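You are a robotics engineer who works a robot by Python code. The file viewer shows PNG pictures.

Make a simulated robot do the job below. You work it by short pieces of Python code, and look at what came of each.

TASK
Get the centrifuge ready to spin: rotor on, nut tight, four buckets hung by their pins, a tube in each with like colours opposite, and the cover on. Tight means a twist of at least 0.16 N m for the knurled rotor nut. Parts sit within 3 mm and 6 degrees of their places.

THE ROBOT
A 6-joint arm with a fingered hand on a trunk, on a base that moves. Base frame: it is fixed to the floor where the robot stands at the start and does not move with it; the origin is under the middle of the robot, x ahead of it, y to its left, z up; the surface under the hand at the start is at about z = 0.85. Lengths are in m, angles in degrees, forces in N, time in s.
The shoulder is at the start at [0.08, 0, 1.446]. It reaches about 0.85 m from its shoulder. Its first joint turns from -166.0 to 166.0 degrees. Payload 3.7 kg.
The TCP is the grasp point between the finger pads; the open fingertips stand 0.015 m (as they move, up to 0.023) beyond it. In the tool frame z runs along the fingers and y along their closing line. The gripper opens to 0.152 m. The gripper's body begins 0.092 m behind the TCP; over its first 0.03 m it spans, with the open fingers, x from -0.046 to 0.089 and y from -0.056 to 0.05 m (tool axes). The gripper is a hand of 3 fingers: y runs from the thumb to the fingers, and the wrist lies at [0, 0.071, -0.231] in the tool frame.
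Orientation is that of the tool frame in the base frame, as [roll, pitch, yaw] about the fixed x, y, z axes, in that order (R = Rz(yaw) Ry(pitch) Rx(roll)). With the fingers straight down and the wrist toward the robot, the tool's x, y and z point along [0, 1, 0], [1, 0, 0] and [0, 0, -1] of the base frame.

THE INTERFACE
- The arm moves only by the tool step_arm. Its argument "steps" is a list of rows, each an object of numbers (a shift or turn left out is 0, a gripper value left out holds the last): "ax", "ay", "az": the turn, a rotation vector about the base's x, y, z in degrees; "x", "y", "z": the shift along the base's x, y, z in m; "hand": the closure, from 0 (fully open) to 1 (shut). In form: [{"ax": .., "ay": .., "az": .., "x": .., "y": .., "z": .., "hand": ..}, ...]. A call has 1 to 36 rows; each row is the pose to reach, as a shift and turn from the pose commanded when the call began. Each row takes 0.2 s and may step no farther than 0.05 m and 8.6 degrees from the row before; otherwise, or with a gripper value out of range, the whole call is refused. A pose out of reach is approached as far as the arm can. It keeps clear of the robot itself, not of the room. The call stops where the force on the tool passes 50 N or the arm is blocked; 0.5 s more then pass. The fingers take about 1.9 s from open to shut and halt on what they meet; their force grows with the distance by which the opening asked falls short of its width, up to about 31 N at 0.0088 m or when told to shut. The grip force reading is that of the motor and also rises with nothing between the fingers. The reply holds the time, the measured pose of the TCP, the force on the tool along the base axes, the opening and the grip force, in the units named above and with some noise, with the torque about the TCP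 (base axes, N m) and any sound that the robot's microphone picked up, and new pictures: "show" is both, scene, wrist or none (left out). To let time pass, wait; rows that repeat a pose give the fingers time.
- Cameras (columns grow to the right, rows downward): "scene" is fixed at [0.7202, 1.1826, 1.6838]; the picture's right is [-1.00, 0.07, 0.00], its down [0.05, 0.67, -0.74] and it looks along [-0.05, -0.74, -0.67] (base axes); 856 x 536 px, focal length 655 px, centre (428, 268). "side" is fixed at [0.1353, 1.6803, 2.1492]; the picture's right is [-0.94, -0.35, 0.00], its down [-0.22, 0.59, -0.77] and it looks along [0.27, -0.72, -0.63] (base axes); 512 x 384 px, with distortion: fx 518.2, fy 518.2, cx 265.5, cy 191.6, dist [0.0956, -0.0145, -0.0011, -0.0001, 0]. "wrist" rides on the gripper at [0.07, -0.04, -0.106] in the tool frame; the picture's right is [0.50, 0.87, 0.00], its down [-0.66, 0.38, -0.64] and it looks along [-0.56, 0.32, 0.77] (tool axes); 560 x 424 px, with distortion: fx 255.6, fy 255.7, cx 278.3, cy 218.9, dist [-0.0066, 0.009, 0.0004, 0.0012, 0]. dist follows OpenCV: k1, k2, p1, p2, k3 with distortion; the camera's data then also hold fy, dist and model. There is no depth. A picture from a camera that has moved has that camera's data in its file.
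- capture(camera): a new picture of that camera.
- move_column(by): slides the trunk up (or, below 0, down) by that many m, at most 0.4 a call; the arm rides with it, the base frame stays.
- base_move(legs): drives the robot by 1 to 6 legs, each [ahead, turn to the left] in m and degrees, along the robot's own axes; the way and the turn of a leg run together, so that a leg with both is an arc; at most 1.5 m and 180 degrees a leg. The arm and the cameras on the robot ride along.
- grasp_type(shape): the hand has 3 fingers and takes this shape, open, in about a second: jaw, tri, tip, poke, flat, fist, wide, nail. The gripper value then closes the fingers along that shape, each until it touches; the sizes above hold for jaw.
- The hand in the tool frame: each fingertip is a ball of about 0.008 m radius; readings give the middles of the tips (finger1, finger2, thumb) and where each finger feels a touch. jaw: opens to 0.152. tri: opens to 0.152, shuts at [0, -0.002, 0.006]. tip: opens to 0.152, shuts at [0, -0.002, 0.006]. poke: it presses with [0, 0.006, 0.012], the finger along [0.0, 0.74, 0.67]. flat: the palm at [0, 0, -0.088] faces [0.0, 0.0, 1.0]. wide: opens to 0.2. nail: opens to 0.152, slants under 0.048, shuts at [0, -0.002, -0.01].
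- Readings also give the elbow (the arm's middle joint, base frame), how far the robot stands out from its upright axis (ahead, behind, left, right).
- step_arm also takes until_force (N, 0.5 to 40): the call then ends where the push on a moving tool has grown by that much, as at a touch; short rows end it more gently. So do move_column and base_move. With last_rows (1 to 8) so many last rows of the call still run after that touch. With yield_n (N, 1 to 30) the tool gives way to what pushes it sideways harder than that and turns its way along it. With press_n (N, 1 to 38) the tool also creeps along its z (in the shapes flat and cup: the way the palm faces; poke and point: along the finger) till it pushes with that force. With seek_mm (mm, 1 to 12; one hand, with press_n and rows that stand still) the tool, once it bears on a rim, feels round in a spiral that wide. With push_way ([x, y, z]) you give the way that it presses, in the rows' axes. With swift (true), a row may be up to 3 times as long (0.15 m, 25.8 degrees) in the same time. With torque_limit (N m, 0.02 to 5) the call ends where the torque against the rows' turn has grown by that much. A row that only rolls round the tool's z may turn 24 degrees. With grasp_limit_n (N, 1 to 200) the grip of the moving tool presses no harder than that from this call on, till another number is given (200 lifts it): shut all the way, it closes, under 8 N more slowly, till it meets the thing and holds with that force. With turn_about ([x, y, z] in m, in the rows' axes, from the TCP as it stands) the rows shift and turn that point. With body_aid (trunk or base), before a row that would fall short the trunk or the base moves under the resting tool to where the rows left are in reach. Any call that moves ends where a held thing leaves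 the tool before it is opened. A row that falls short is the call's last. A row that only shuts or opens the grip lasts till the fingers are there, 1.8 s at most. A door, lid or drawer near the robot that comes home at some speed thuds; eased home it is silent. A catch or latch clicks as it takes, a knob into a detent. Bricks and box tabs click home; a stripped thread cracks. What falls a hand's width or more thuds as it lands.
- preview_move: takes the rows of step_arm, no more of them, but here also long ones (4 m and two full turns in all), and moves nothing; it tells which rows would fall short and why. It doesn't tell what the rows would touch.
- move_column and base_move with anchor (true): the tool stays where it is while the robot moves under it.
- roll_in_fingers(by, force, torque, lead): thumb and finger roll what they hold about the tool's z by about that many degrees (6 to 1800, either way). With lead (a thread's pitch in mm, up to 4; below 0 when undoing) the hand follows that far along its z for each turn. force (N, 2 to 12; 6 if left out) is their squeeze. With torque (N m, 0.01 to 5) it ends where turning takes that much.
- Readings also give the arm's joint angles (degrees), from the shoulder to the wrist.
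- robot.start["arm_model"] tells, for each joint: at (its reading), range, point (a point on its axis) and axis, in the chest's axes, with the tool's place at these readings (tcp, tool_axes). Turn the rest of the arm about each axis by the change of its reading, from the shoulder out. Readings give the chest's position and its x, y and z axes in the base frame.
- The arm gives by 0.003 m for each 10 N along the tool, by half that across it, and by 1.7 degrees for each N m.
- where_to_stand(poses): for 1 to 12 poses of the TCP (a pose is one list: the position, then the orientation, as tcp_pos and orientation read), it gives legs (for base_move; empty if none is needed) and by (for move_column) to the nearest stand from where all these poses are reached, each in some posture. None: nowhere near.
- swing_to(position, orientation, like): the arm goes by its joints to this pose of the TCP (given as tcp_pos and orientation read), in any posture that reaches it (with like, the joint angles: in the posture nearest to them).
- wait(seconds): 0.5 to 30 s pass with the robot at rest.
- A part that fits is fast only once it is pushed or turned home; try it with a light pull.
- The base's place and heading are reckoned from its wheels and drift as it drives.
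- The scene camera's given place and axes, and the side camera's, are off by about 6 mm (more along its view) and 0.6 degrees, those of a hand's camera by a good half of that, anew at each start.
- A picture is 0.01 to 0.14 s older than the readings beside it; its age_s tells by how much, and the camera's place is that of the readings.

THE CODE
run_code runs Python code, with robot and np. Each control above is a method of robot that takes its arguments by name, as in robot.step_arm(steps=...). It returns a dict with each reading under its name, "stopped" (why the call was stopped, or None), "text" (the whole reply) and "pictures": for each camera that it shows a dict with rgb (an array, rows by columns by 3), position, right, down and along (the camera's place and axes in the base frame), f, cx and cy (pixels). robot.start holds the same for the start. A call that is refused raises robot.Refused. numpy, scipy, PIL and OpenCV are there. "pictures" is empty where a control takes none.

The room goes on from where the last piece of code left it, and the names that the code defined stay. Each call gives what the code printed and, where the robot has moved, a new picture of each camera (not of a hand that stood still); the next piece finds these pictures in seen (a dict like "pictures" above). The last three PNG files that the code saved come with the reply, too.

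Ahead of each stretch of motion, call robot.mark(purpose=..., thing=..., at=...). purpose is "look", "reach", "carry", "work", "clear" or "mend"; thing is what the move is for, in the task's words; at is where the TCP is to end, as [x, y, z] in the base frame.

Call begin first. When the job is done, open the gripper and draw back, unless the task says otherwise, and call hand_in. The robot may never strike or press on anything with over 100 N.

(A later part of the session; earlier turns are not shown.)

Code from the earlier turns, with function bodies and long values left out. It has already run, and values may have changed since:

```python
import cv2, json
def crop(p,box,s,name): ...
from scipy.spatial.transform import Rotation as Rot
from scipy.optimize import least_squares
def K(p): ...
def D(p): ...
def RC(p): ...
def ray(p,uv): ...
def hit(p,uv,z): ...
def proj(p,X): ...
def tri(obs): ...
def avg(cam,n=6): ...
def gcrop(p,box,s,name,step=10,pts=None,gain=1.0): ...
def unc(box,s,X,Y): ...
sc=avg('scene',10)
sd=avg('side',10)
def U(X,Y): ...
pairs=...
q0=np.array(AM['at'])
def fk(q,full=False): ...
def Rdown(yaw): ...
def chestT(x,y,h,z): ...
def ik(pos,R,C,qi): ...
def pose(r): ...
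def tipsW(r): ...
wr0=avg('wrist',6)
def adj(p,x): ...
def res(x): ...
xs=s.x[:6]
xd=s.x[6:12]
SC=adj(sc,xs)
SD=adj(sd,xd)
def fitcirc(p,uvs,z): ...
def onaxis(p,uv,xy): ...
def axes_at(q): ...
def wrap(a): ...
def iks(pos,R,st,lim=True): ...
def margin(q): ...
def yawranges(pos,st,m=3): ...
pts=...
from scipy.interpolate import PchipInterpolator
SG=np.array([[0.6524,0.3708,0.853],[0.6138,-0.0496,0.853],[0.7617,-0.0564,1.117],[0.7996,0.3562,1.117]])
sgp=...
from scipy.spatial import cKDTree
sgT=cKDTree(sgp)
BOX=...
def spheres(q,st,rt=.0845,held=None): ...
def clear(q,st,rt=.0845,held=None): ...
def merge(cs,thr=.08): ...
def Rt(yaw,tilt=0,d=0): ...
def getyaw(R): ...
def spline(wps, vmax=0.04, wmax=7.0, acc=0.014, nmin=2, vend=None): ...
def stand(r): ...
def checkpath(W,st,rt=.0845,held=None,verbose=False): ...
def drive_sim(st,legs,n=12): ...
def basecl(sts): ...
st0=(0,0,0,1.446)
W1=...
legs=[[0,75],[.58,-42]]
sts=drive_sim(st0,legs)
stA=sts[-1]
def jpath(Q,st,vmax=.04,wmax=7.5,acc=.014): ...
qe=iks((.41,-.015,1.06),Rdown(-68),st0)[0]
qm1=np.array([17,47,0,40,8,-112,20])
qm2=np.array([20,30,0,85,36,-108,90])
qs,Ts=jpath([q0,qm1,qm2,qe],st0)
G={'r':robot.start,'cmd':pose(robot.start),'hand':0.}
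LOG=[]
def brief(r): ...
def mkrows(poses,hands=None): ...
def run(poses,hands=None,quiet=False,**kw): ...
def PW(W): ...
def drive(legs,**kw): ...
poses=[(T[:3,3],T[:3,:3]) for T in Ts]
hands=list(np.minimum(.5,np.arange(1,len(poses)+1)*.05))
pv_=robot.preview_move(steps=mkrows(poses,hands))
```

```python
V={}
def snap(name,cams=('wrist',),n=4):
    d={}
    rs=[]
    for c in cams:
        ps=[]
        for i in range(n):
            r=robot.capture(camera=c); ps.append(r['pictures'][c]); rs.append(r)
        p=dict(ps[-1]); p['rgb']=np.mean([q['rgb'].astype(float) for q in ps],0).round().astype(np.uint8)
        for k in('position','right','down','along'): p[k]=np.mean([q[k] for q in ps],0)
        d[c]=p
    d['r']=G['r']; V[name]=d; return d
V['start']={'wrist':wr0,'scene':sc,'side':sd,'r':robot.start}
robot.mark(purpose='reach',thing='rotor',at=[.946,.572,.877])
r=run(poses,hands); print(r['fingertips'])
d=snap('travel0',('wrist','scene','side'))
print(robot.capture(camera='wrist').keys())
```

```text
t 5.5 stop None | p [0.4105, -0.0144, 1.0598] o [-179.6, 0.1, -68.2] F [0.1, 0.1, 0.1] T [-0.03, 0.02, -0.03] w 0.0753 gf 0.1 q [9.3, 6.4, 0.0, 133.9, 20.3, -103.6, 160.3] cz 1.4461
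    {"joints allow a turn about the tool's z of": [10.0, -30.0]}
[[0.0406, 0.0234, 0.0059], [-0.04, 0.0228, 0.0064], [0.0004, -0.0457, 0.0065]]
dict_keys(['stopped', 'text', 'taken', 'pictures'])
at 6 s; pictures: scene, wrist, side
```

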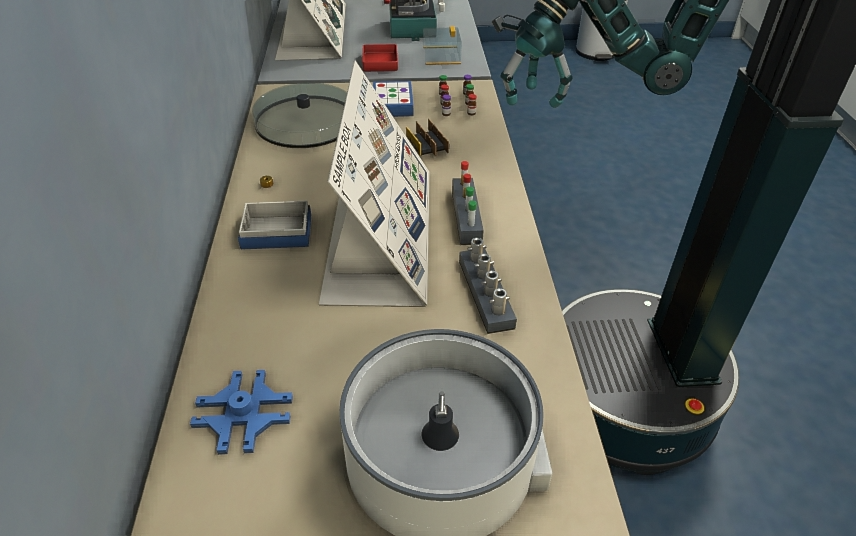

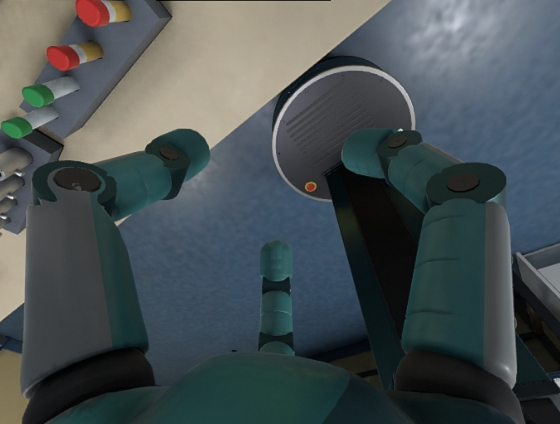

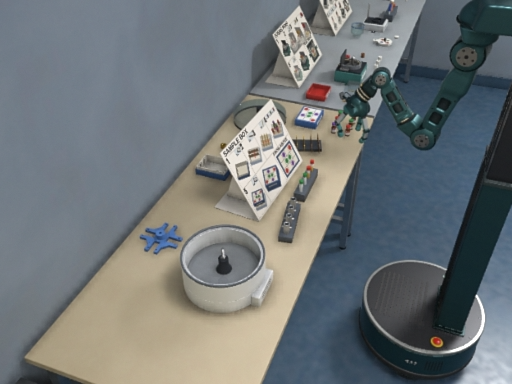

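```python
r=drive([[0,75],[.58,-42]])
d=snap('A0',('wrist','scene','side'))
gcrop(d['wrist'],(0,0,560,424),2,'a.png',step=40,pts=proj(d['wrist'],[[.6562,.6706,.997],[.6562,.6706,.953]]))
```

```text
t 12.5 stop None | p [0.6779, 0.6865, 1.0597] o [-179.8, 0.1, -33.9] F [0.5, -0.6, -0.6] T [0.0, 0.04, 0.01] w 0.0753 gf 0.0 q [9.3, 6.5, 0.0, 134.0, 20.3, -103.8, 160.2] cz 1.4467
base [0.3316, 0.4699, 33.9]
at 12 s; pictures: scene, wrist, side, a.png
```

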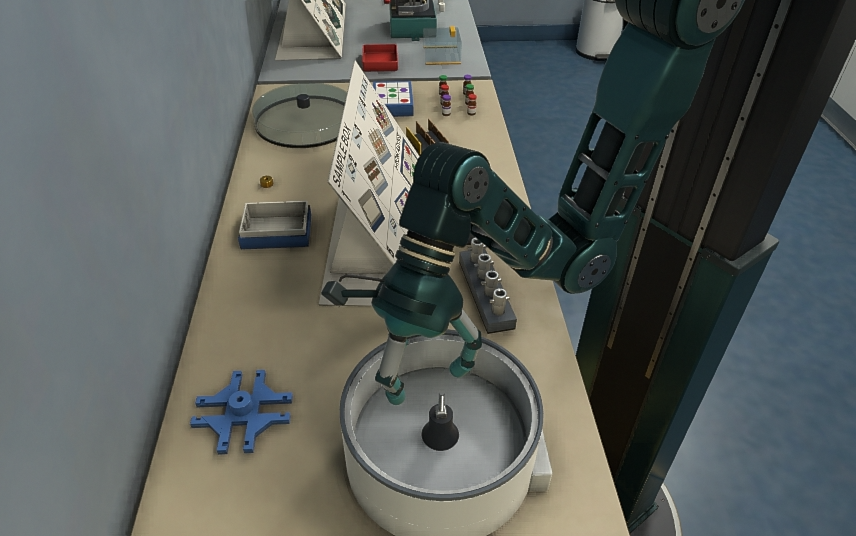

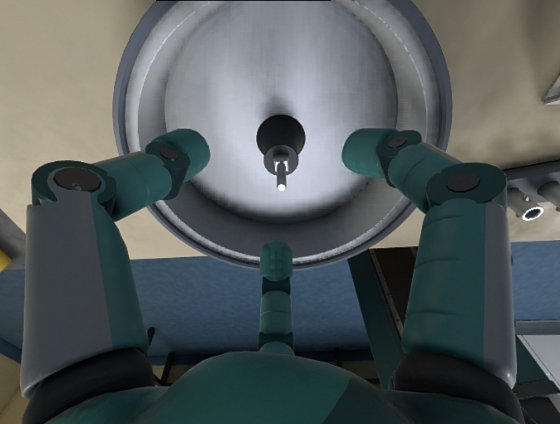

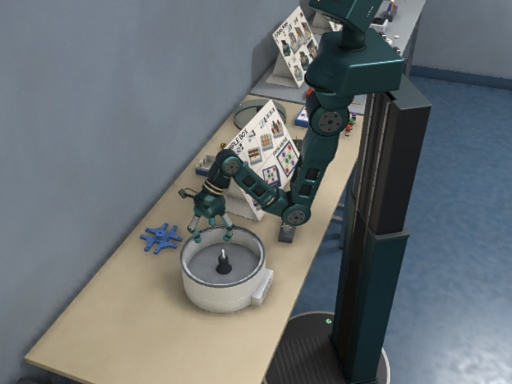

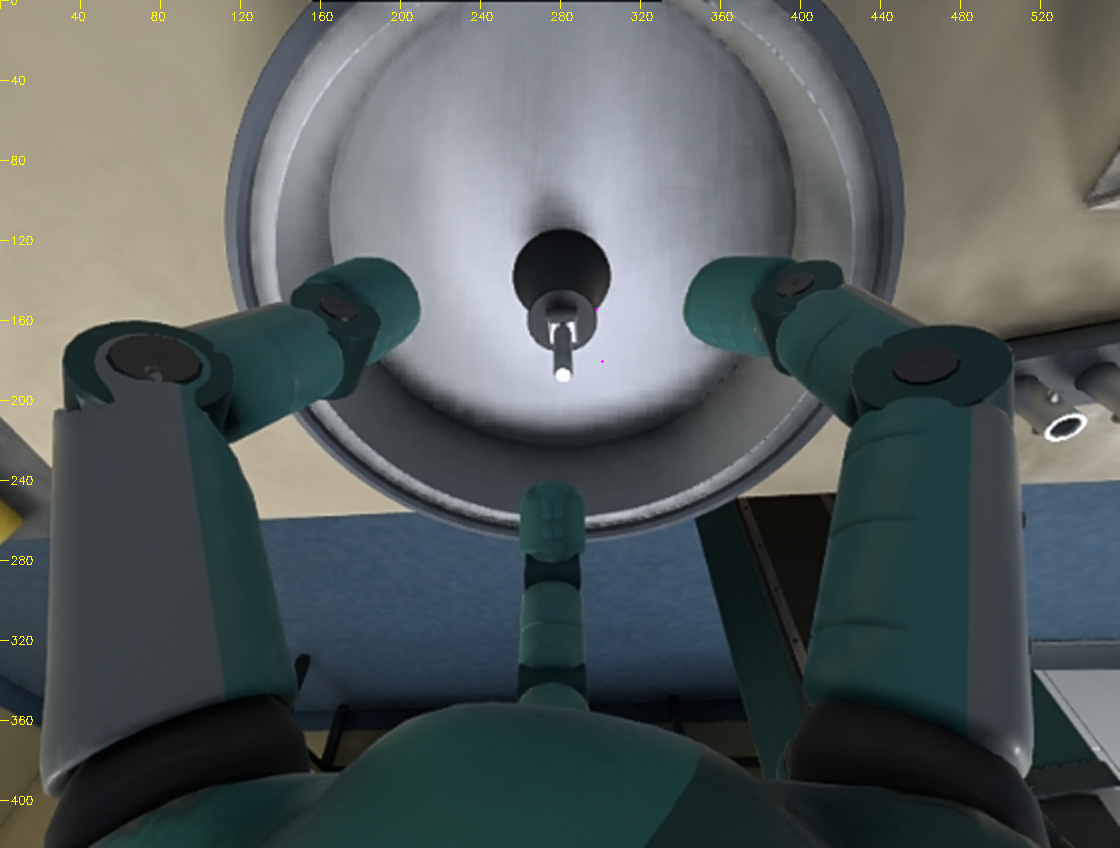

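```python
gcrop(V['A0']['wrist'],(250,108,315,198),11,'a.png',step=5,gain=1.3)
gcrop(V['travel0']['wrist'],(0,0,180,240),5,'b.png',gain=1.2)
d=V['A0']; gcrop(d['scene'],(315,265,495,420),6,'c.png',pts=proj(SC,tipsW(d['r'])),gain=1.3)
```

```text
at 12 s; pictures: a.png, b.png, c.png
```

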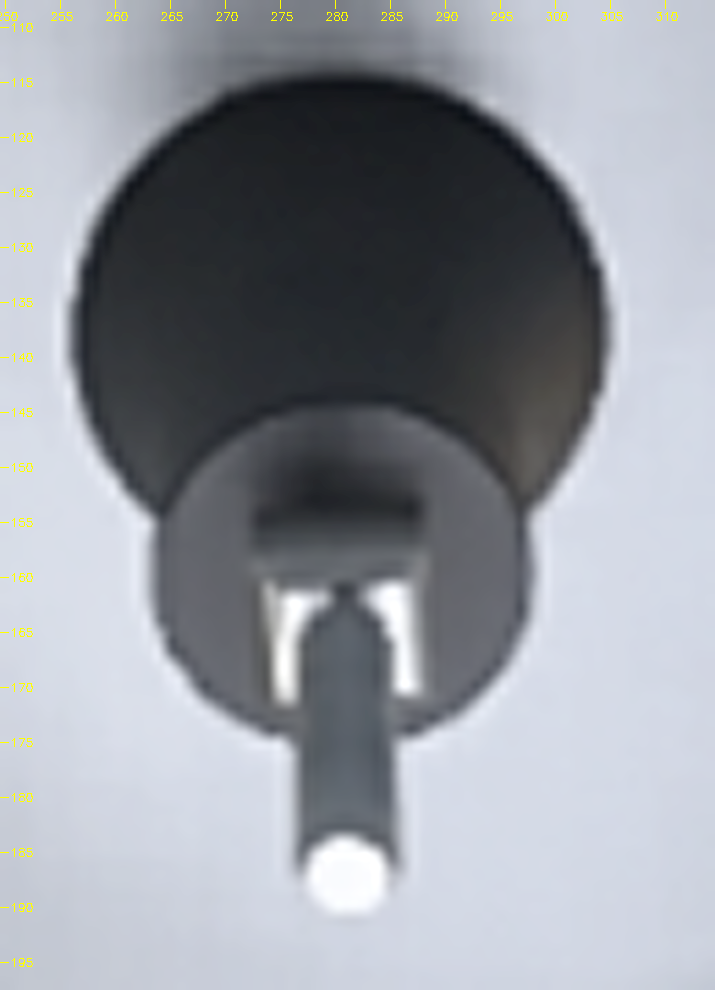

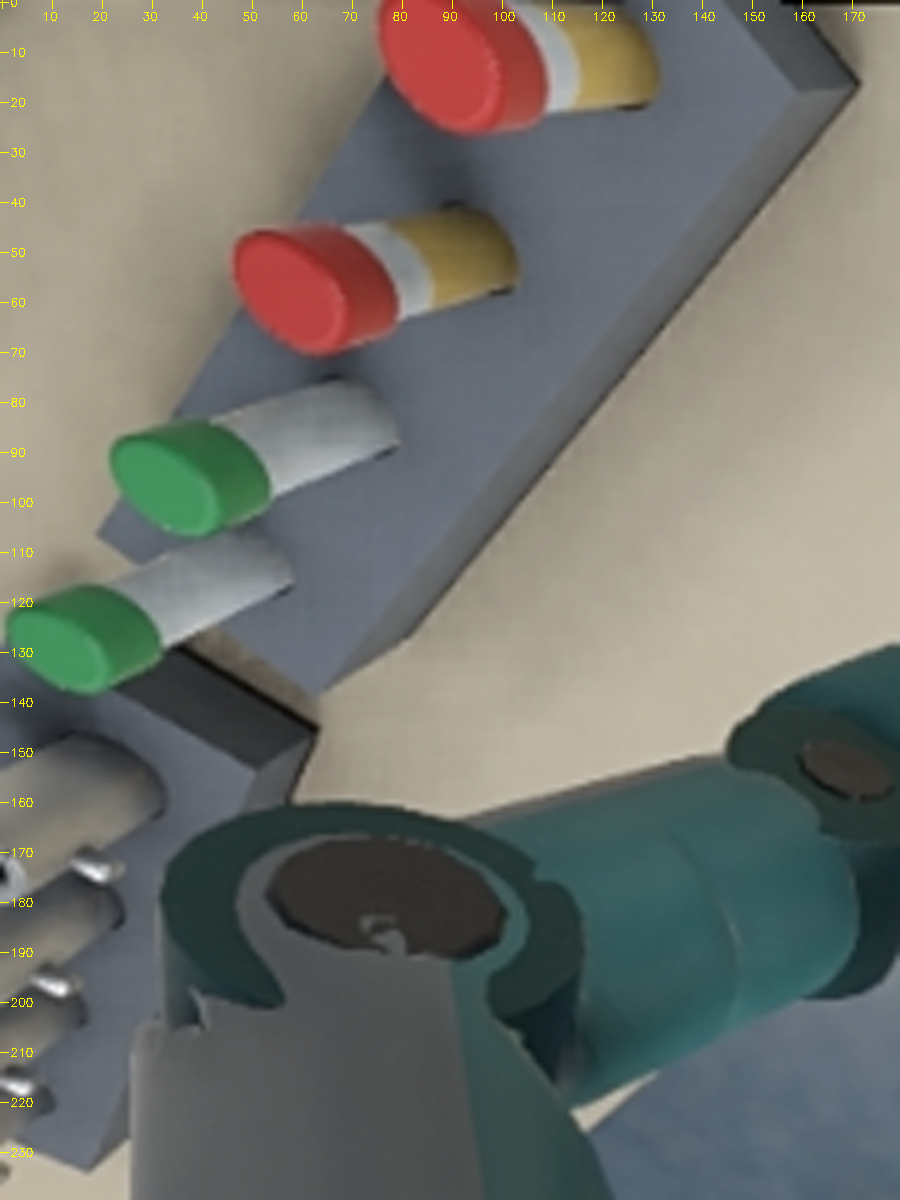

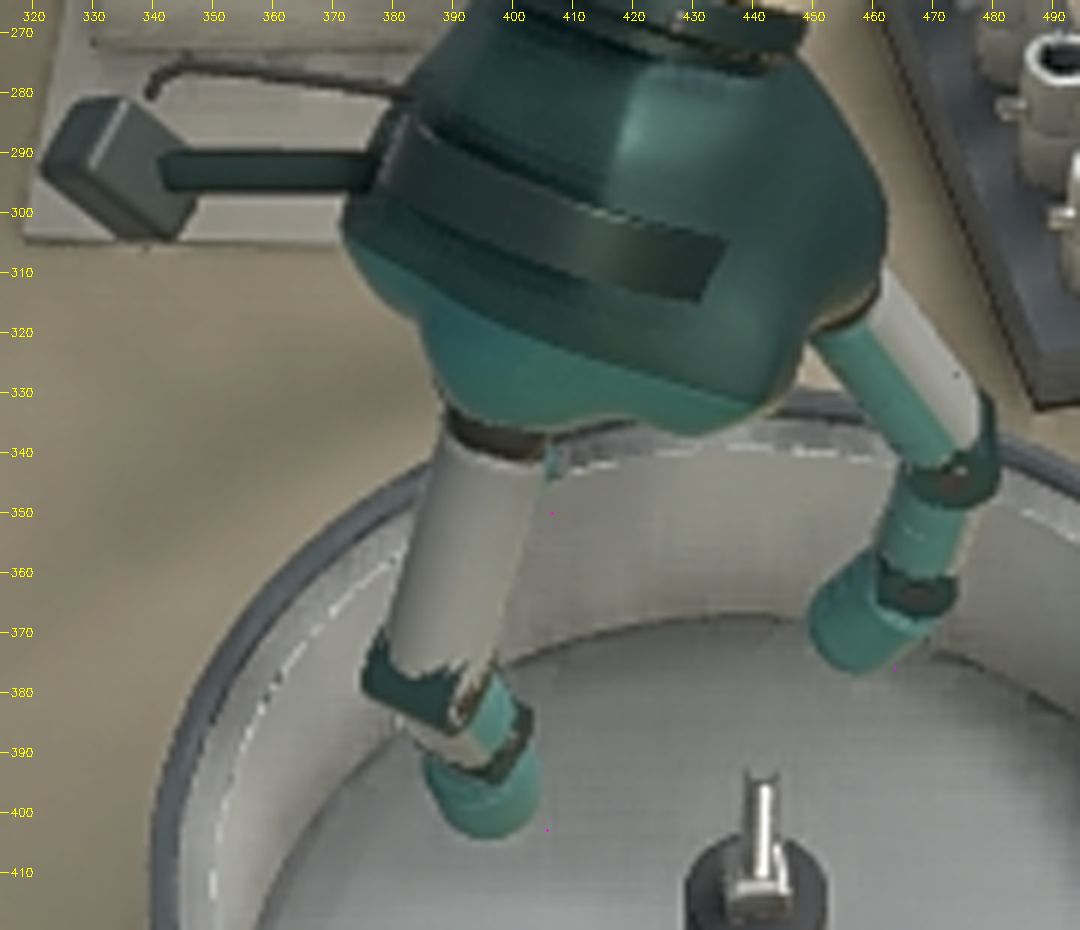

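```python
from scipy.ndimage import map_coordinates, gaussian_filter
PAR={'he':np.zeros(6),'scene':xs.copy(),'side':xd.copy(),'e1':np.zeros(3),'zt':np.array([.85])}
PRI={'he':(np.zeros(6),np.array([.003,.003,.005,.005,.005,.005])),'scene':(np.zeros(6),np.array([.005,.005,.009,.008,.008,.008])),'side':(np.zeros(6),np.array([.005,.005,.009,.008,.008,.008])),'e1':(np.zeros(3),np.array([.02,.02,.03])),'zt':(np.array([.85]),np.array([.002]))}
EP={'start':0,'travel0':0,'A0':1}; EC={1:np.array([.66,.6,0])}
def ET(k,P=None):
    P=P or PAR
    if k==0: return np.eye(3),np.zeros(3)
    e=P['e%d'%k]; c,s_=np.cos(e[2]),np.sin(e[2]); R=np.array([[c,-s_,0],[s_,c,0],[0,0,1]]); return R,EC[k]-R@EC[k]+np.array([e[0],e[1],0])
def toW(X,k,P=None): R,t=ET(k,P); return np.array(X)@R.T+t
def toO(X,k,P=None): R,t=ET(k,P); return (np.array(X)-t)@R
class Cam:
    def __init__(s,p,R,o): s.R=R;s.o=o;s.K=K(p);s.D=D(p);s.rgb=p['rgb']
    def proj(s,X):
        c=(np.atleast_2d(X)-s.o)@s.R.T; x=c[:,0]/c[:,2];y=c[:,1]/c[:,2];r2=x*x+y*y;k1,k2,p1,p2,k3=s.D;m=1+k1*r2+k2*r2*r2
        return np.c_[s.K[0,0]*(x*m+2*p1*x*y+p2*(r2+2*x*x))+s.K[0,2],s.K[1,1]*(y*m+p1*(r2+2*y*y)+2*p2*x*y)+s.K[1,2]]
    def dirs(s,uv):
        n=cv2.undistortPoints(np.array(uv,float).reshape(-1,1,2),s.K,s.D)[:,0]; return np.c_[n,np.ones(len(n))]@s.R
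    def hit(s,uv,z):
        d=s.dirs(uv); return s.o+d*((z-s.o[2])/d[:,2])[:,None]
def cam(view,c='wrist',P=None,odo=False):
    P=P or PAR; p=V[view][c]
    if '_R' not in p: p['_R']=RC(p)
    x=P['he'] if c=='wrist' else P[c]
    R=cv2.Rodrigues(x[3:6].copy())[0]@p['_R']; o=np.array(p['position'])+p['_R'].T@x[:3]
    if c=='wrist':
        if 'n_'+view in P:
            y=P['n_'+view]; R=cv2.Rodrigues(y[3:6].copy())[0]@R; o=o+y[:3]
        if not odo: Re,t=ET(EP[view],P); R=R@Re.T; o=Re@o+t
    elif odo:
        Re,t=ET(EP[view],P); R=R@Re; o=Re.T@(o-t)
    return Cam(p,R,o)
OBS={}
def addpt(name,view,c,uv,sig=.5,X=None):
    if X is not None and name not in PAR: PAR[name]=np.array(X,float)
    OBS[(name,view,c)]=(view,c,lambda C,P:(C.proj(P[name])[0]-uv)/sig)
def addfn(key,view,c,fn,uv,sig=.5):
    OBS[(key,view,c)]=(view,c,lambda C,P:(C.proj(fn(P))-uv).ravel()/sig)
def circpts(c,a): return np.c_[c[0]+c[3]*np.cos(a),c[1]+c[3]*np.sin(a),np.full(len(a),c[2])]
def edges(C,X,Tn,w=2.5,pol=0,minq=4):
    u=C.proj(X); t=C.proj(X+Tn*1e-4)-u; t/=np.linalg.norm(t,axis=1)[:,None]; n=np.c_[t[:,1],-t[:,0]]
    im=C.rgb.astype(float); ss=np.arange(-w-1,w+1.01,.1); out=[];keep=[]
    for i in range(len(u)):
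        if not(3<u[i,0]<im.shape[1]-4 and 3<u[i,1]<im.shape[0]-4): continue
        pr=0
        for o in(-.7,0,.7):
            q=u[i]+ss[:,None]*n[i]+o*t[i]; pr=pr+np.stack([map_coordinates(im[...,k],[q[:,1],q[:,0]],order=1) for k in range(3)],1)/3
        g=gaussian_filter(pr,(5,0),order=(1,0))*10; m=np.linalg.norm(g,axis=1)/1.73 if pol==0 else g.mean(1)*pol
        j=np.argmax(m[10:-10])+10
        if m[j]<minq or j in(10,len(ss)-11): continue
        out.append(u[i]+ss[j]*n[i]); keep.append(i)
    return np.array(out).reshape(-1,2),np.array(keep,int)
def curveres(C,X,Tn,uv):
    u=C.proj(X); t=C.proj(X+Tn*1e-4)-u; t/=np.linalg.norm(t,axis=1)[:,None]; d=uv-u; return d[:,0]*t[:,1]-d[:,1]*t[:,0]
def circres(C,c,uv):
    H=C.hit(uv,c[2]); a=np.arctan2(H[:,1]-c[1],H[:,0]-c[0]); return curveres(C,circpts(c,a),np.c_[-np.sin(a),np.cos(a),0*a],uv)
EDG={}
def addcirc(key,view,c,fn,arcs,n=24,w=2.5,sig=.6,uv=None,pol=0):
    C=cam(view,c)
    if uv is None:
        a=np.radians(np.concatenate([np.linspace(a0,a1,n) for a0,a1 in arcs]))
        uv,_=edges(C,circpts(fn(PAR),a),np.c_[-np.sin(a),np.cos(a),0*a],w,pol)
    uv=np.array(uv,float); EDG[(key,view,c)]=uv
    OBS[(key,view,c)]=(view,c,lambda C,P:circres(C,fn(P),uv)/sig); return uv
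CON={}
def solve(free=None,show=True,thr=1.3):
    keys=free or list(PAR); n=[len(PAR[k]) for k in keys]; idx=np.r_[0,np.cumsum(n)]
    def un(x): P=dict(PAR); P.update({k:x[idx[i]:idx[i+1]] for i,k in enumerate(keys)}); return P
    def f(x,det=False):
        P=un(x); cs={}; r={}
        for k,(v,c,fn) in OBS.items():
            if (v,c) not in cs: cs[(v,c)]=cam(v,c,P)
            r[k]=fn(cs[(v,c)],P)
        for k,(m,s_) in PRI.items(): r[('pri',k)]=(P[k]-m)/s_
        for k,fn in CON.items(): r[('con',k)]=np.atleast_1d(fn(P))
        return r if det else np.concatenate(list(r.values()))
    s=least_squares(f,np.concatenate([PAR[k] for k in keys]),loss='soft_l1',f_scale=1.5,x_scale=.001,max_nfev=25)
    PAR.update(un(s.x)); sd_=np.sqrt(np.diag(np.linalg.pinv(s.jac.T@s.jac))); G['sd']={k:sd_[idx[i]:idx[i+1]] for i,k in enumerate(keys)}
    if show:
        print('cost',round(s.cost,1),'n',len(s.fun))
        for k,v in f(s.x,True).items():
            if len(v) and np.sqrt(np.mean(v**2))>thr: print('  high',k,round(np.sqrt(np.mean(v**2)),2),v.round(1) if len(v)<7 else '')
def rep(*ks):
    for k in ks: print(k,PAR[k],'+-',G['sd'].get(k))
for n_,(a,b) in pairs.items():
    if n_ in('studtop',): continue
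    addpt(n_,'start','scene',a,.5,tri([(SC,a),(SD,b)])[0]); addpt(n_,'start','side',b,.5)
for n_,dz in(('signbase',.001),('rackB',0),('signBotNear',.004),('signBotFar',.004)): CON[n_]=(lambda P,n_=n_,dz=dz:(P[n_][2]-P['zt'][0]-dz)/.002)
PAR['sp']=np.array([.6562,.6706]); PAR['spz']=np.array([.997,.953,.9047]); PAR['spr']=np.array([.016,.026])
stud=lambda P:np.r_[P['sp'],P['spz'][0]]
addfn('stud','start','scene',stud,pairs['studtop'][0]); addfn('stud','start','side',stud,pairs['studtop'][1]); addfn('stud','A0','wrist',stud,unc((250,108),11,347,873),.3)
def vt(view,i,P):
    r=V[view]['r']; p,R=pose(r); t=np.array(r['fingertips'][i]); t[:2]*=1+.002/np.linalg.norm(t[:2]); t[2]-=.002; return toW(p+R@t,EP[view],P)
for v_,c_,i,uv in [('start','scene',0,(450.5,151.5)),('start','scene',1,(444,117.5)),('start','scene',2,(504.3,132.3)),('start','side',0,(311.5,152.5)),('start','side',2,(346.5,149)),('A0','scene',1,(458,369)),('A0','scene',2,(395.5,396))]:
    addfn('tip%d'%i,v_,c_,lambda P,v_=v_,i=i:vt(v_,i,P),uv,1.2)
b5=(0,0)
addpt('t1','travel0','wrist',unc(b5,5,438,62),.7); addpt('t4','travel0','wrist',unc(b5,5,56,651),.7)
addpt('b4','A0','wrist',(532.5,213),.7); addpt('signBotFar','start','wrist',(417,146),1.)
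addpt('tr1','travel0','wrist',unc(b5,5,313,697),.7,(.53,.21,.885)); addpt('tr1','start','scene',(482.7,229.8),.5)
addpt('tr2','travel0','wrist',unc(b5,5,795,90),.7,(.53,.02,.885)); addpt('tr2','start','scene',(472.4,177.7),.5)
addpt('tr3','travel0','wrist',unc(b5,5,97,535),.7,(.57,.21,.885)); addpt('tr3','start','scene',(460.5,230.3),.5)
CON['tr']=lambda P:np.array([P['tr1'][2]-P['tr2'][2],P['tr1'][2]-P['tr3'][2]])/.0003
b11=(250,108)
shC=lambda P:np.r_[P['sp'],P['spz'][1],P['spr'][0]]; cbC=lambda P:np.r_[P['sp'],P['spz'][2],P['spr'][1]]
addcirc('sh','A0','wrist',shC,None,uv=[unc(b11,11,*t) for t in[(340,402),(152,580),(532,570),(215,707),(470,705),(210,448),(470,445)]])
addcirc('cb','A0','wrist',cbC,None,uv=[unc(b11,11,*t) for t in[(340,73),(72,335),(608,325),(150,150),(525,145),(120,475),(565,468)]])
solve(); 
addcirc('sh','A0','wrist',shC,[(-160,150)],40); addcirc('cb','A0','wrist',cbC,[(-125,115)],40)
addcirc('cb','start','scene',cbC,[(-20,200)],30); addcirc('sh','start','scene',shC,[(-60,-10),(190,235)],8)
solve(); rep('he','scene','e1','sp','spz','spr','hubtop','zt','b4','t1')
print('spindle odo',toO(stud(PAR),1),'rotor odo',toO(PAR['hubtop'],1))
gcrop(V['A0']['wrist'],(250,108,315,198),8,'a.png',pts=np.vstack([EDG[('sh','A0','wrist')],EDG[('cb','A0','wrist')]]))
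gcrop(sc,(405,380,480,460),8,'b.png',pts=np.vstack([EDG[('sh','start','scene')],EDG[('cb','start','scene')]]))
```

```text
cost 42.0 n 130
  high ('b4', 'start', 'scene') 4.09 [ 0.4 -5.8]
  high ('b4', 'start', 'side') 2.16 [-0.4 -3. ]
  high ('t1', 'start', 'scene') 1.31 [1.8 0.4]
  high ('stud', 'A0', 'wrist') 1.44 [-2.   0.4]
  high ('tip1', 'A0', 'scene') 1.81 [2.2 1.3]
  high ('tip2', 'A0', 'scene') 1.75 [ 1.9 -1.6]
  high ('pri', 'he') 1.65 [ 0.3  0.8  3.1 -1.6  1.7  0.3]
  high ('pri', 'e1') 1.55 [-0.4 -0.4 -2.6]
  high ('con', 'signBotFar') 1.31 [-1.3]
cost 58.3 n 222
  high ('b4', 'start', 'scene') 9.86 [  0.8 -13.9]
  high ('b4', 'start', 'side') 5.11 [-0.8 -7.2]
  high ('tip2', 'A0', 'scene') 2.3 [ 0.  -3.3]
  high ('b4', 'A0', 'wrist') 1.68 [-1.9 -1.4]
  high ('pri', 'e1') 2.16 [-0.3 -0.4 -3.7]
he [ 0.0027  0.0016  0.008  -0.0046  0.0005 -0.0002] +- [0.002  0.0018 0.0022 0.0052 0.0032 0.0035]
scene [ 0.0071  0.0072  0.0015  0.0004 -0.0057  0.0037] +- [0.0047 0.0044 0.0056 0.0031 0.0033 0.0042]
e1 [-0.0064 -0.009  -0.111 ] +- [0.0027 0.0036 0.0131]
sp [0.6541 0.6751] +- [0.0025 0.0036]
spz [1.0006 0.9593 0.9129] +- [0.0026 0.003  0.0035]
spr [0.0149 0.0246] +- [0.0002 0.0003]
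hubtop [0.9412 0.579  0.8873] +- [0.0043 0.0072 0.0085]
zt [0.85] +- [0.0016]
b4 [0.5322 0.4155 0.9363] +- [0.002  0.0052 0.0041]
t1 [0.5472 0.0429 0.9335] +- [0.0013 0.002  0.0021]
spindle odo [0.6512 0.6836 1.0006] rotor odo [0.9472 0.6199 0.8873]
at 12 s; pictures: a.png, b.png
```

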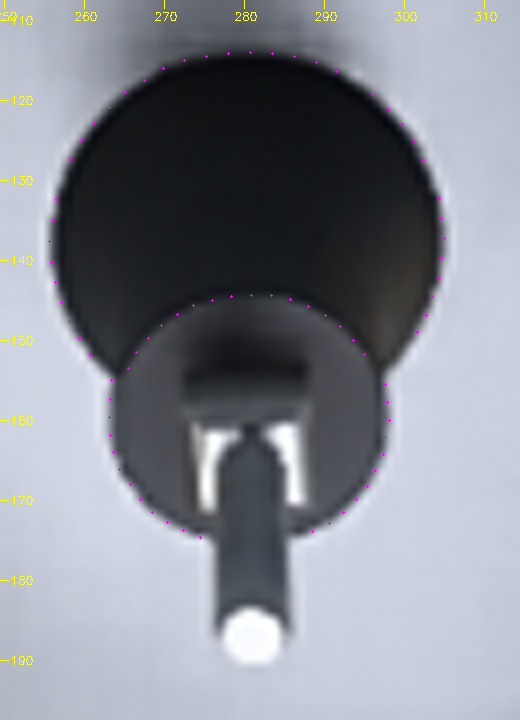

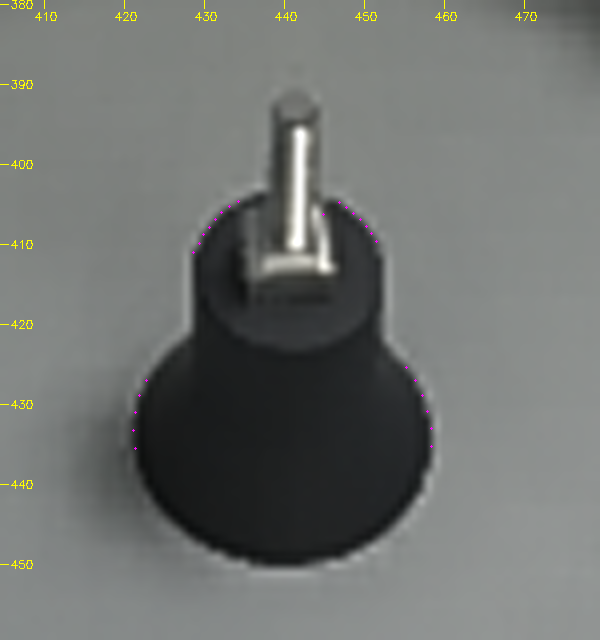

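```python
OBS.pop(('b4','A0','wrist'))
addpt('b3','start','scene',(491.5,274.3),.4,(.54,.365,.916)); addpt('b3','start','side',U(795,625),.6); addpt('b3','A0','wrist',(532.5,213),.7)
addpt('b2','start','scene',(484,257.3),.4,(.546,.32,.916)); addpt('b2','start','side',U(806,584),.6)
CON['bz']=lambda P:np.array([P[k][2]-P['b1'][2] for k in('b2','b3','b4')])/.0002
CON['tz']=lambda P:(P['t1'][2]-P['t4'][2])/.0002
PAR['e1'][:]=0; PAR['b4'][2]=.916
solve()
for it in range(2):
    addcirc('cb','start','scene',cbC,[(-20,200)],30); addcirc('sh','start','scene',shC,[(-60,-10),(190,235)],8); solve(show=False)
PAR['ledge']=np.array([.968,.118]); PAR['rim']=np.array([.972,.135])
lgC=lambda P:np.r_[P['sp'],P['ledge']]; rmC=lambda P:np.r_[P['sp'],P['rim']]
bx=(330,320)
addcirc('ledge','start','scene',lgC,None,uv=[unc(bx,5,*t) for t in [(550,98),(103,470),(1009,470),(570,849),(250,195),(870,200),(240,735),(900,722)]],sig=1)
addcirc('ledge','A0','wrist',lgC,None,uv=[unc((0,0),2,*t) for t in [(276,220),(300,110),(350,35),(853,230),(830,115),(780,35),(480,515),(680,497)]],sig=1)
solve(); rep('he','scene','e1','sp','spz','spr','hubtop','zt','b4','t1','ledge')
print('spindle odo',toO(stud(PAR),1),'rotor odo',toO(PAR['hubtop'],1))
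C=cam('A0'); print([toO(C.hit([uv],.85)[0],1) for uv in[(135,259),(200,256.5),(390,247.5),(550,240.5)]],[C.hit([uv],.85)[0] for uv in[(135,259),(550,240.5)]])
C=cam('start','scene'); print(C.hit([(508,140),(563,310),(628,530),(258,84),(132,533)],.85))
```

```text
cost 13.7 n 234
cost 29.5 n 269
  high ('ledge', 'A0', 'wrist') 2.6 
he [ 0.0017  0.0031  0.0029 -0.003  -0.0045 -0.0028] +- [0.0018 0.0017 0.0015 0.0041 0.0031 0.0035]
scene [ 0.0055  0.0047  0.0028  0.0017 -0.0054  0.0007] +- [0.0043 0.0038 0.0053 0.0027 0.003  0.0039]
e1 [ 0.0066 -0.0116 -0.0067] +- [0.0024 0.0032 0.0077]
sp [0.6561 0.6718] +- [0.0024 0.0033]
spz [0.9992 0.9565 0.9079] +- [0.0023 0.0025 0.0028]
spr [0.0155 0.0254] +- [0.0001 0.0002]
hubtop [0.9439 0.5755 0.8863] +- [0.0041 0.007  0.0084]
zt [0.8504] +- [0.0016]
b4 [0.5326 0.4099 0.9157] +- [0.0018 0.0033 0.0027]
t1 [0.5493 0.0432 0.9346] +- [0.001  0.0019 0.0019]
ledge [0.9707 0.1184] +- [0.0026 0.0009]
spindle odo [0.649  0.6834 0.9992] rotor odo [0.9374 0.589  0.8863]
[array([0.414, 0.968, 0.85 ]), array([0.4124, 0.8456, 0.85  ]), array([0.4125, 0.5026, 0.85  ]), array([0.4117, 0.2329, 0.85  ])] [array([0.4231, 0.958 , 0.85  ]), array([0.4159, 0.223 , 0.85  ])]
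[[ 0.4138 -0.1788  0.85  ]
 [ 0.4122  0.395   0.85  ]
 [ 0.4191  0.7974  0.85  ]
 [ 1.0483 -0.5158  0.85  ]
 [ 1.0647  0.7535  0.85  ]]
at 12 s; pictures: none, as the robot has not moved
```

```python
def spheres(q,st,rt=.0845,held=None):
    T,pts=fk(q,True); C=chestT(*st); T=C@T; pts=pts@C[:3,:3].T+C[:3,3]
    S=[]
    def cap(a,b,r,n,nm):
        for t in np.linspace(0,1,n): S.append((a*(1-t)+b*t,r,nm))
    W=lambda v:T[:3,:3]@np.array(v)+T[:3,3]
    cap(pts[1],pts[2],.055,9,'upper');cap(pts[2],pts[3],.05,3,'elbow');cap(pts[3],pts[4],.045,8,'fore');cap(pts[4],W([0,0,-.14]),.043,5,'wrist')
    S.append((W([0,0,-.125]),.055,'palm'));S.append((W([.074,-.044,-.113]),.017,'cam'))
    for a in(30,150,270):
        u=np.array([np.cos(np.radians(a)),np.sin(np.radians(a)),0]); rm=.058+.17*rt
        cap(W(u*.04+[0,0,-.1]),W(u*rm+[0,0,-.045]),.013,4,'fing');cap(W(u*rm+[0,0,-.045]),W(u*(rt+.002)+[0,0,.003]),.011,5,'tip')
    if held:
        for a in range(0,360,15):
            for z in held[1:]: S.append((W([held[0]*np.cos(np.radians(a)),held[0]*np.sin(np.radians(a)),z]),.002,'held'))
    return S
G['ep']=1
def stW(st,k=None):
    k=G['ep'] if k is None else k
    p=toW([st[0],st[1],st[3]],k); return (p[0],p[1],st[2]+(np.degrees(PAR['e%d'%k][2]) if k else 0),st[3])
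def checkpath(W,st=None,rt=.046,held=None,verbose=False):
    st=st or stand(G['r']); cs=[];qs=[]
    for w in W:
        s=iks(w[:3],Rt(*w[3:]),st,False)
        if not s: print('unreachable',w); continue
        qs.append(s[0]); cs.append(clear(s[0],stW(st),rt,held))
        if verbose: print(w.round(3),s[0].round(0))
    qs=np.array(qs); print(len(W),'rows; qmin',qs.min(0).round(0),'qmax',qs.max(0).round(0),'maxstep',np.abs(np.diff(qs,axis=0)).max().round(0) if len(qs)>1 else 0); print(merge(cs,.06)); return qs
def here():
    p,R=G['cmd']; return [p[0],p[1],p[2],getyaw(R)]
C=cam('A0',odo=True)
q_=C.hit([unc(b11,11,*t) for t in [(268,582),(277,702),(413,580),(421,696),(254,512),(424,506)]],.965)
print(q_,[np.degrees(np.arctan2(*(q_[a]-q_[b])[[1,0]])) for a,b in[(0,1),(2,3),(4,5)]])
W=spline([here(),(.77,.617,1.035,-40)]); checkpath(W)
W2=spline([(.77,.617,1.035,-40),(.86,.597,1.02,-42),(.931,.589,.96,-42)]); checkpath(W2)
checkpath(spline([(.931,.589,.96,-42),(.937,.589,.877,-42)]))
r=run(PW(W)); snap('A1',('wrist','scene')); EP['A1']=1
gcrop(V['A1']['wrist'],(270,230,400,350),8,'a.png',pts=cam('A1').proj(stud(PAR)),gain=1.3)
```

```text
[[0.6541 0.6889 0.965 ]
 [0.6435 0.689  0.965 ]
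 [0.6535 0.6776 0.965 ]
 [0.6433 0.6775 0.965 ]
 [0.66   0.6895 0.965 ]
 [0.6596 0.6765 0.965 ]] [np.float64(-0.5899296204869049), np.float64(0.9789782476616484), np.float64(88.19601920167783)]
6 rows; qmin [  10.    6.    0.  118.   20. -103.  150.] qmax [ 25.  13.   0. 133.  26. -98. 160.] maxstep 5.0
{'bowl': (0.049, 'tip'), 'stud': (0.04, 'tip')}
8 rows; qmin [ 26.  13.   0.  64.  26. -97. 132.] qmax [ 31.  34.   0. 117.  29. -71. 149.] maxstep 11.0
{'wall': (0.021, 'cam'), 'bowl': (0.041, 'tip')}
5 rows; qmin [ 31.  35.   0.  34.  29. -69. 117.] qmax [ 31.  41.   0.  63.  36. -50. 131.] maxstep 10.0
{'wall': (0.015, 'cam'), 'table': (0.013, 'tip')}
t 14.0 stop None | p [0.7696, 0.6164, 1.0346] o [180.0, 0.0, -39.7] F [-0.1, 0.5, 0.6] T [0.06, -0.01, -0.01] w 0.0753 gf 0.0 q [25.8, 13.0, 0.0, 117.7, 25.7, -98.0, 149.2] cz 1.4464
    {"joints allow a turn about the tool's z of": [20.0, -40.0]}
at 14 s; pictures: scene, wrist, side, a.png
```

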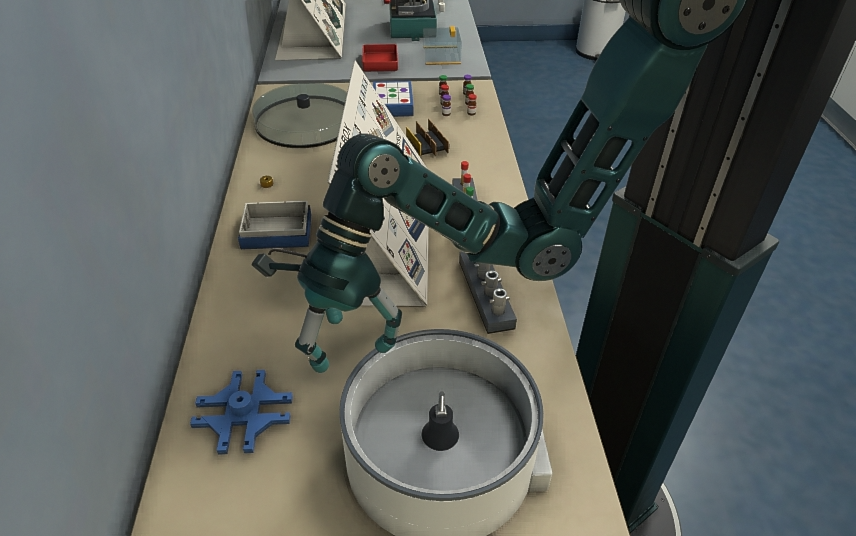

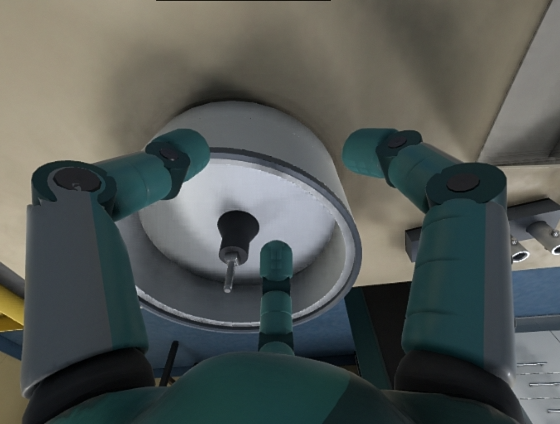

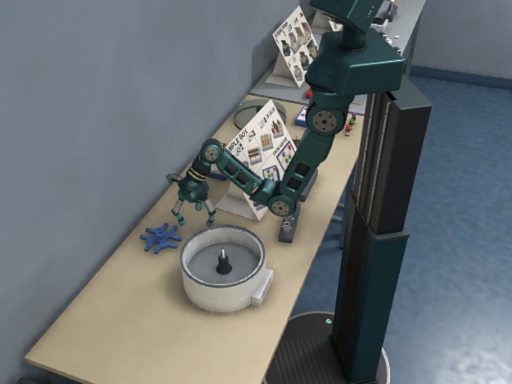

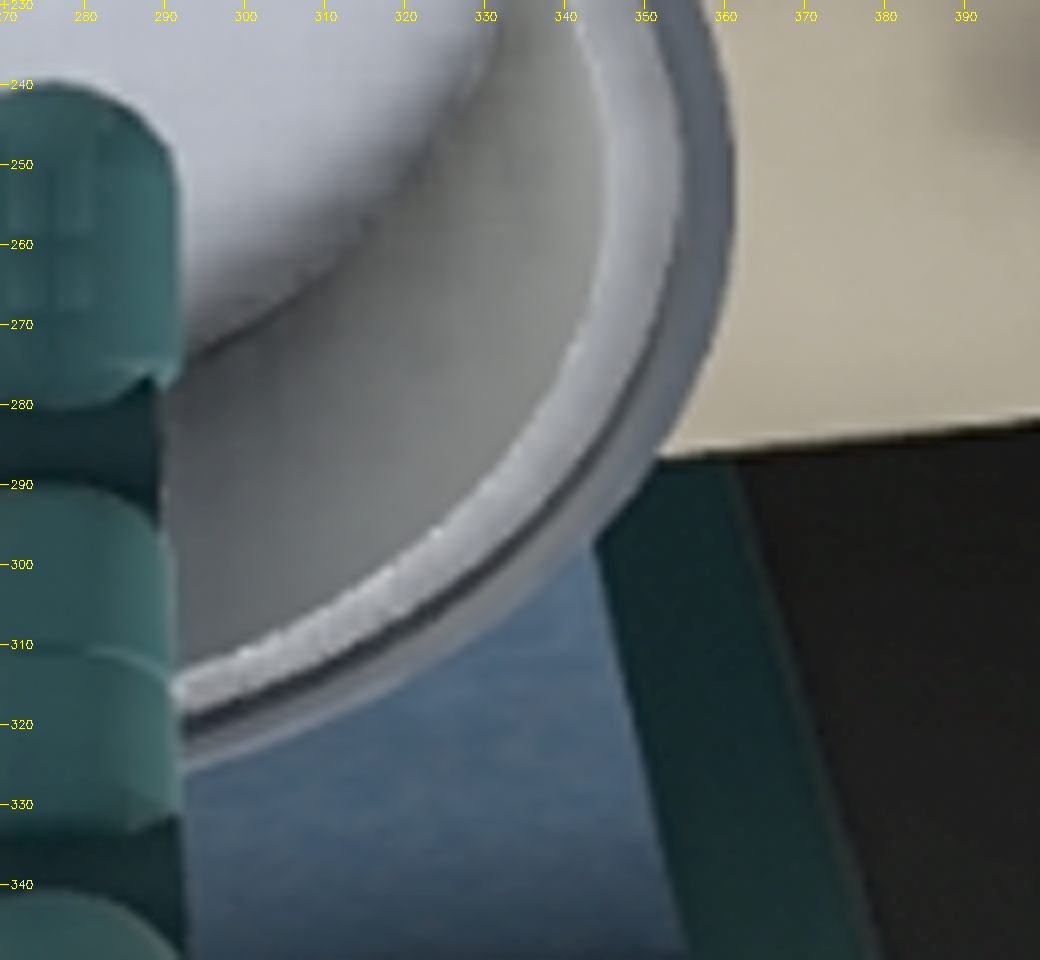

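```python
r=run(PW(W2),list(np.linspace(.51,.58,len(W2)))); snap('A2',('wrist','scene')); EP['A2']=1
gcrop(V['A1']['wrist'],(205,200,275,300),10,'a.png',step=5,pts=cam('A1').proj(stud(PAR)),gain=1.3)
gcrop(V['A2']['wrist'],(130,0,420,260),4,'b.png',pts=cam('A2').proj(PAR['hubtop']),step=20)
```

```text
t 16.1 stop None | p [0.9313, 0.5865, 0.9608] o [179.9, 0.0, -42.0] F [-0.2, 0.7, 0.3] T [0.0, -0.01, 0.01] w 0.0642 gf 0.1 q [31.6, 34.9, 0.0, 63.7, 29.0, -70.8, 131.7] cz 1.4464
    {"joints allow a turn about the tool's z of": [30.0, -50.0]}
at 16 s; pictures: scene, wrist, side, a.png, b.png
```

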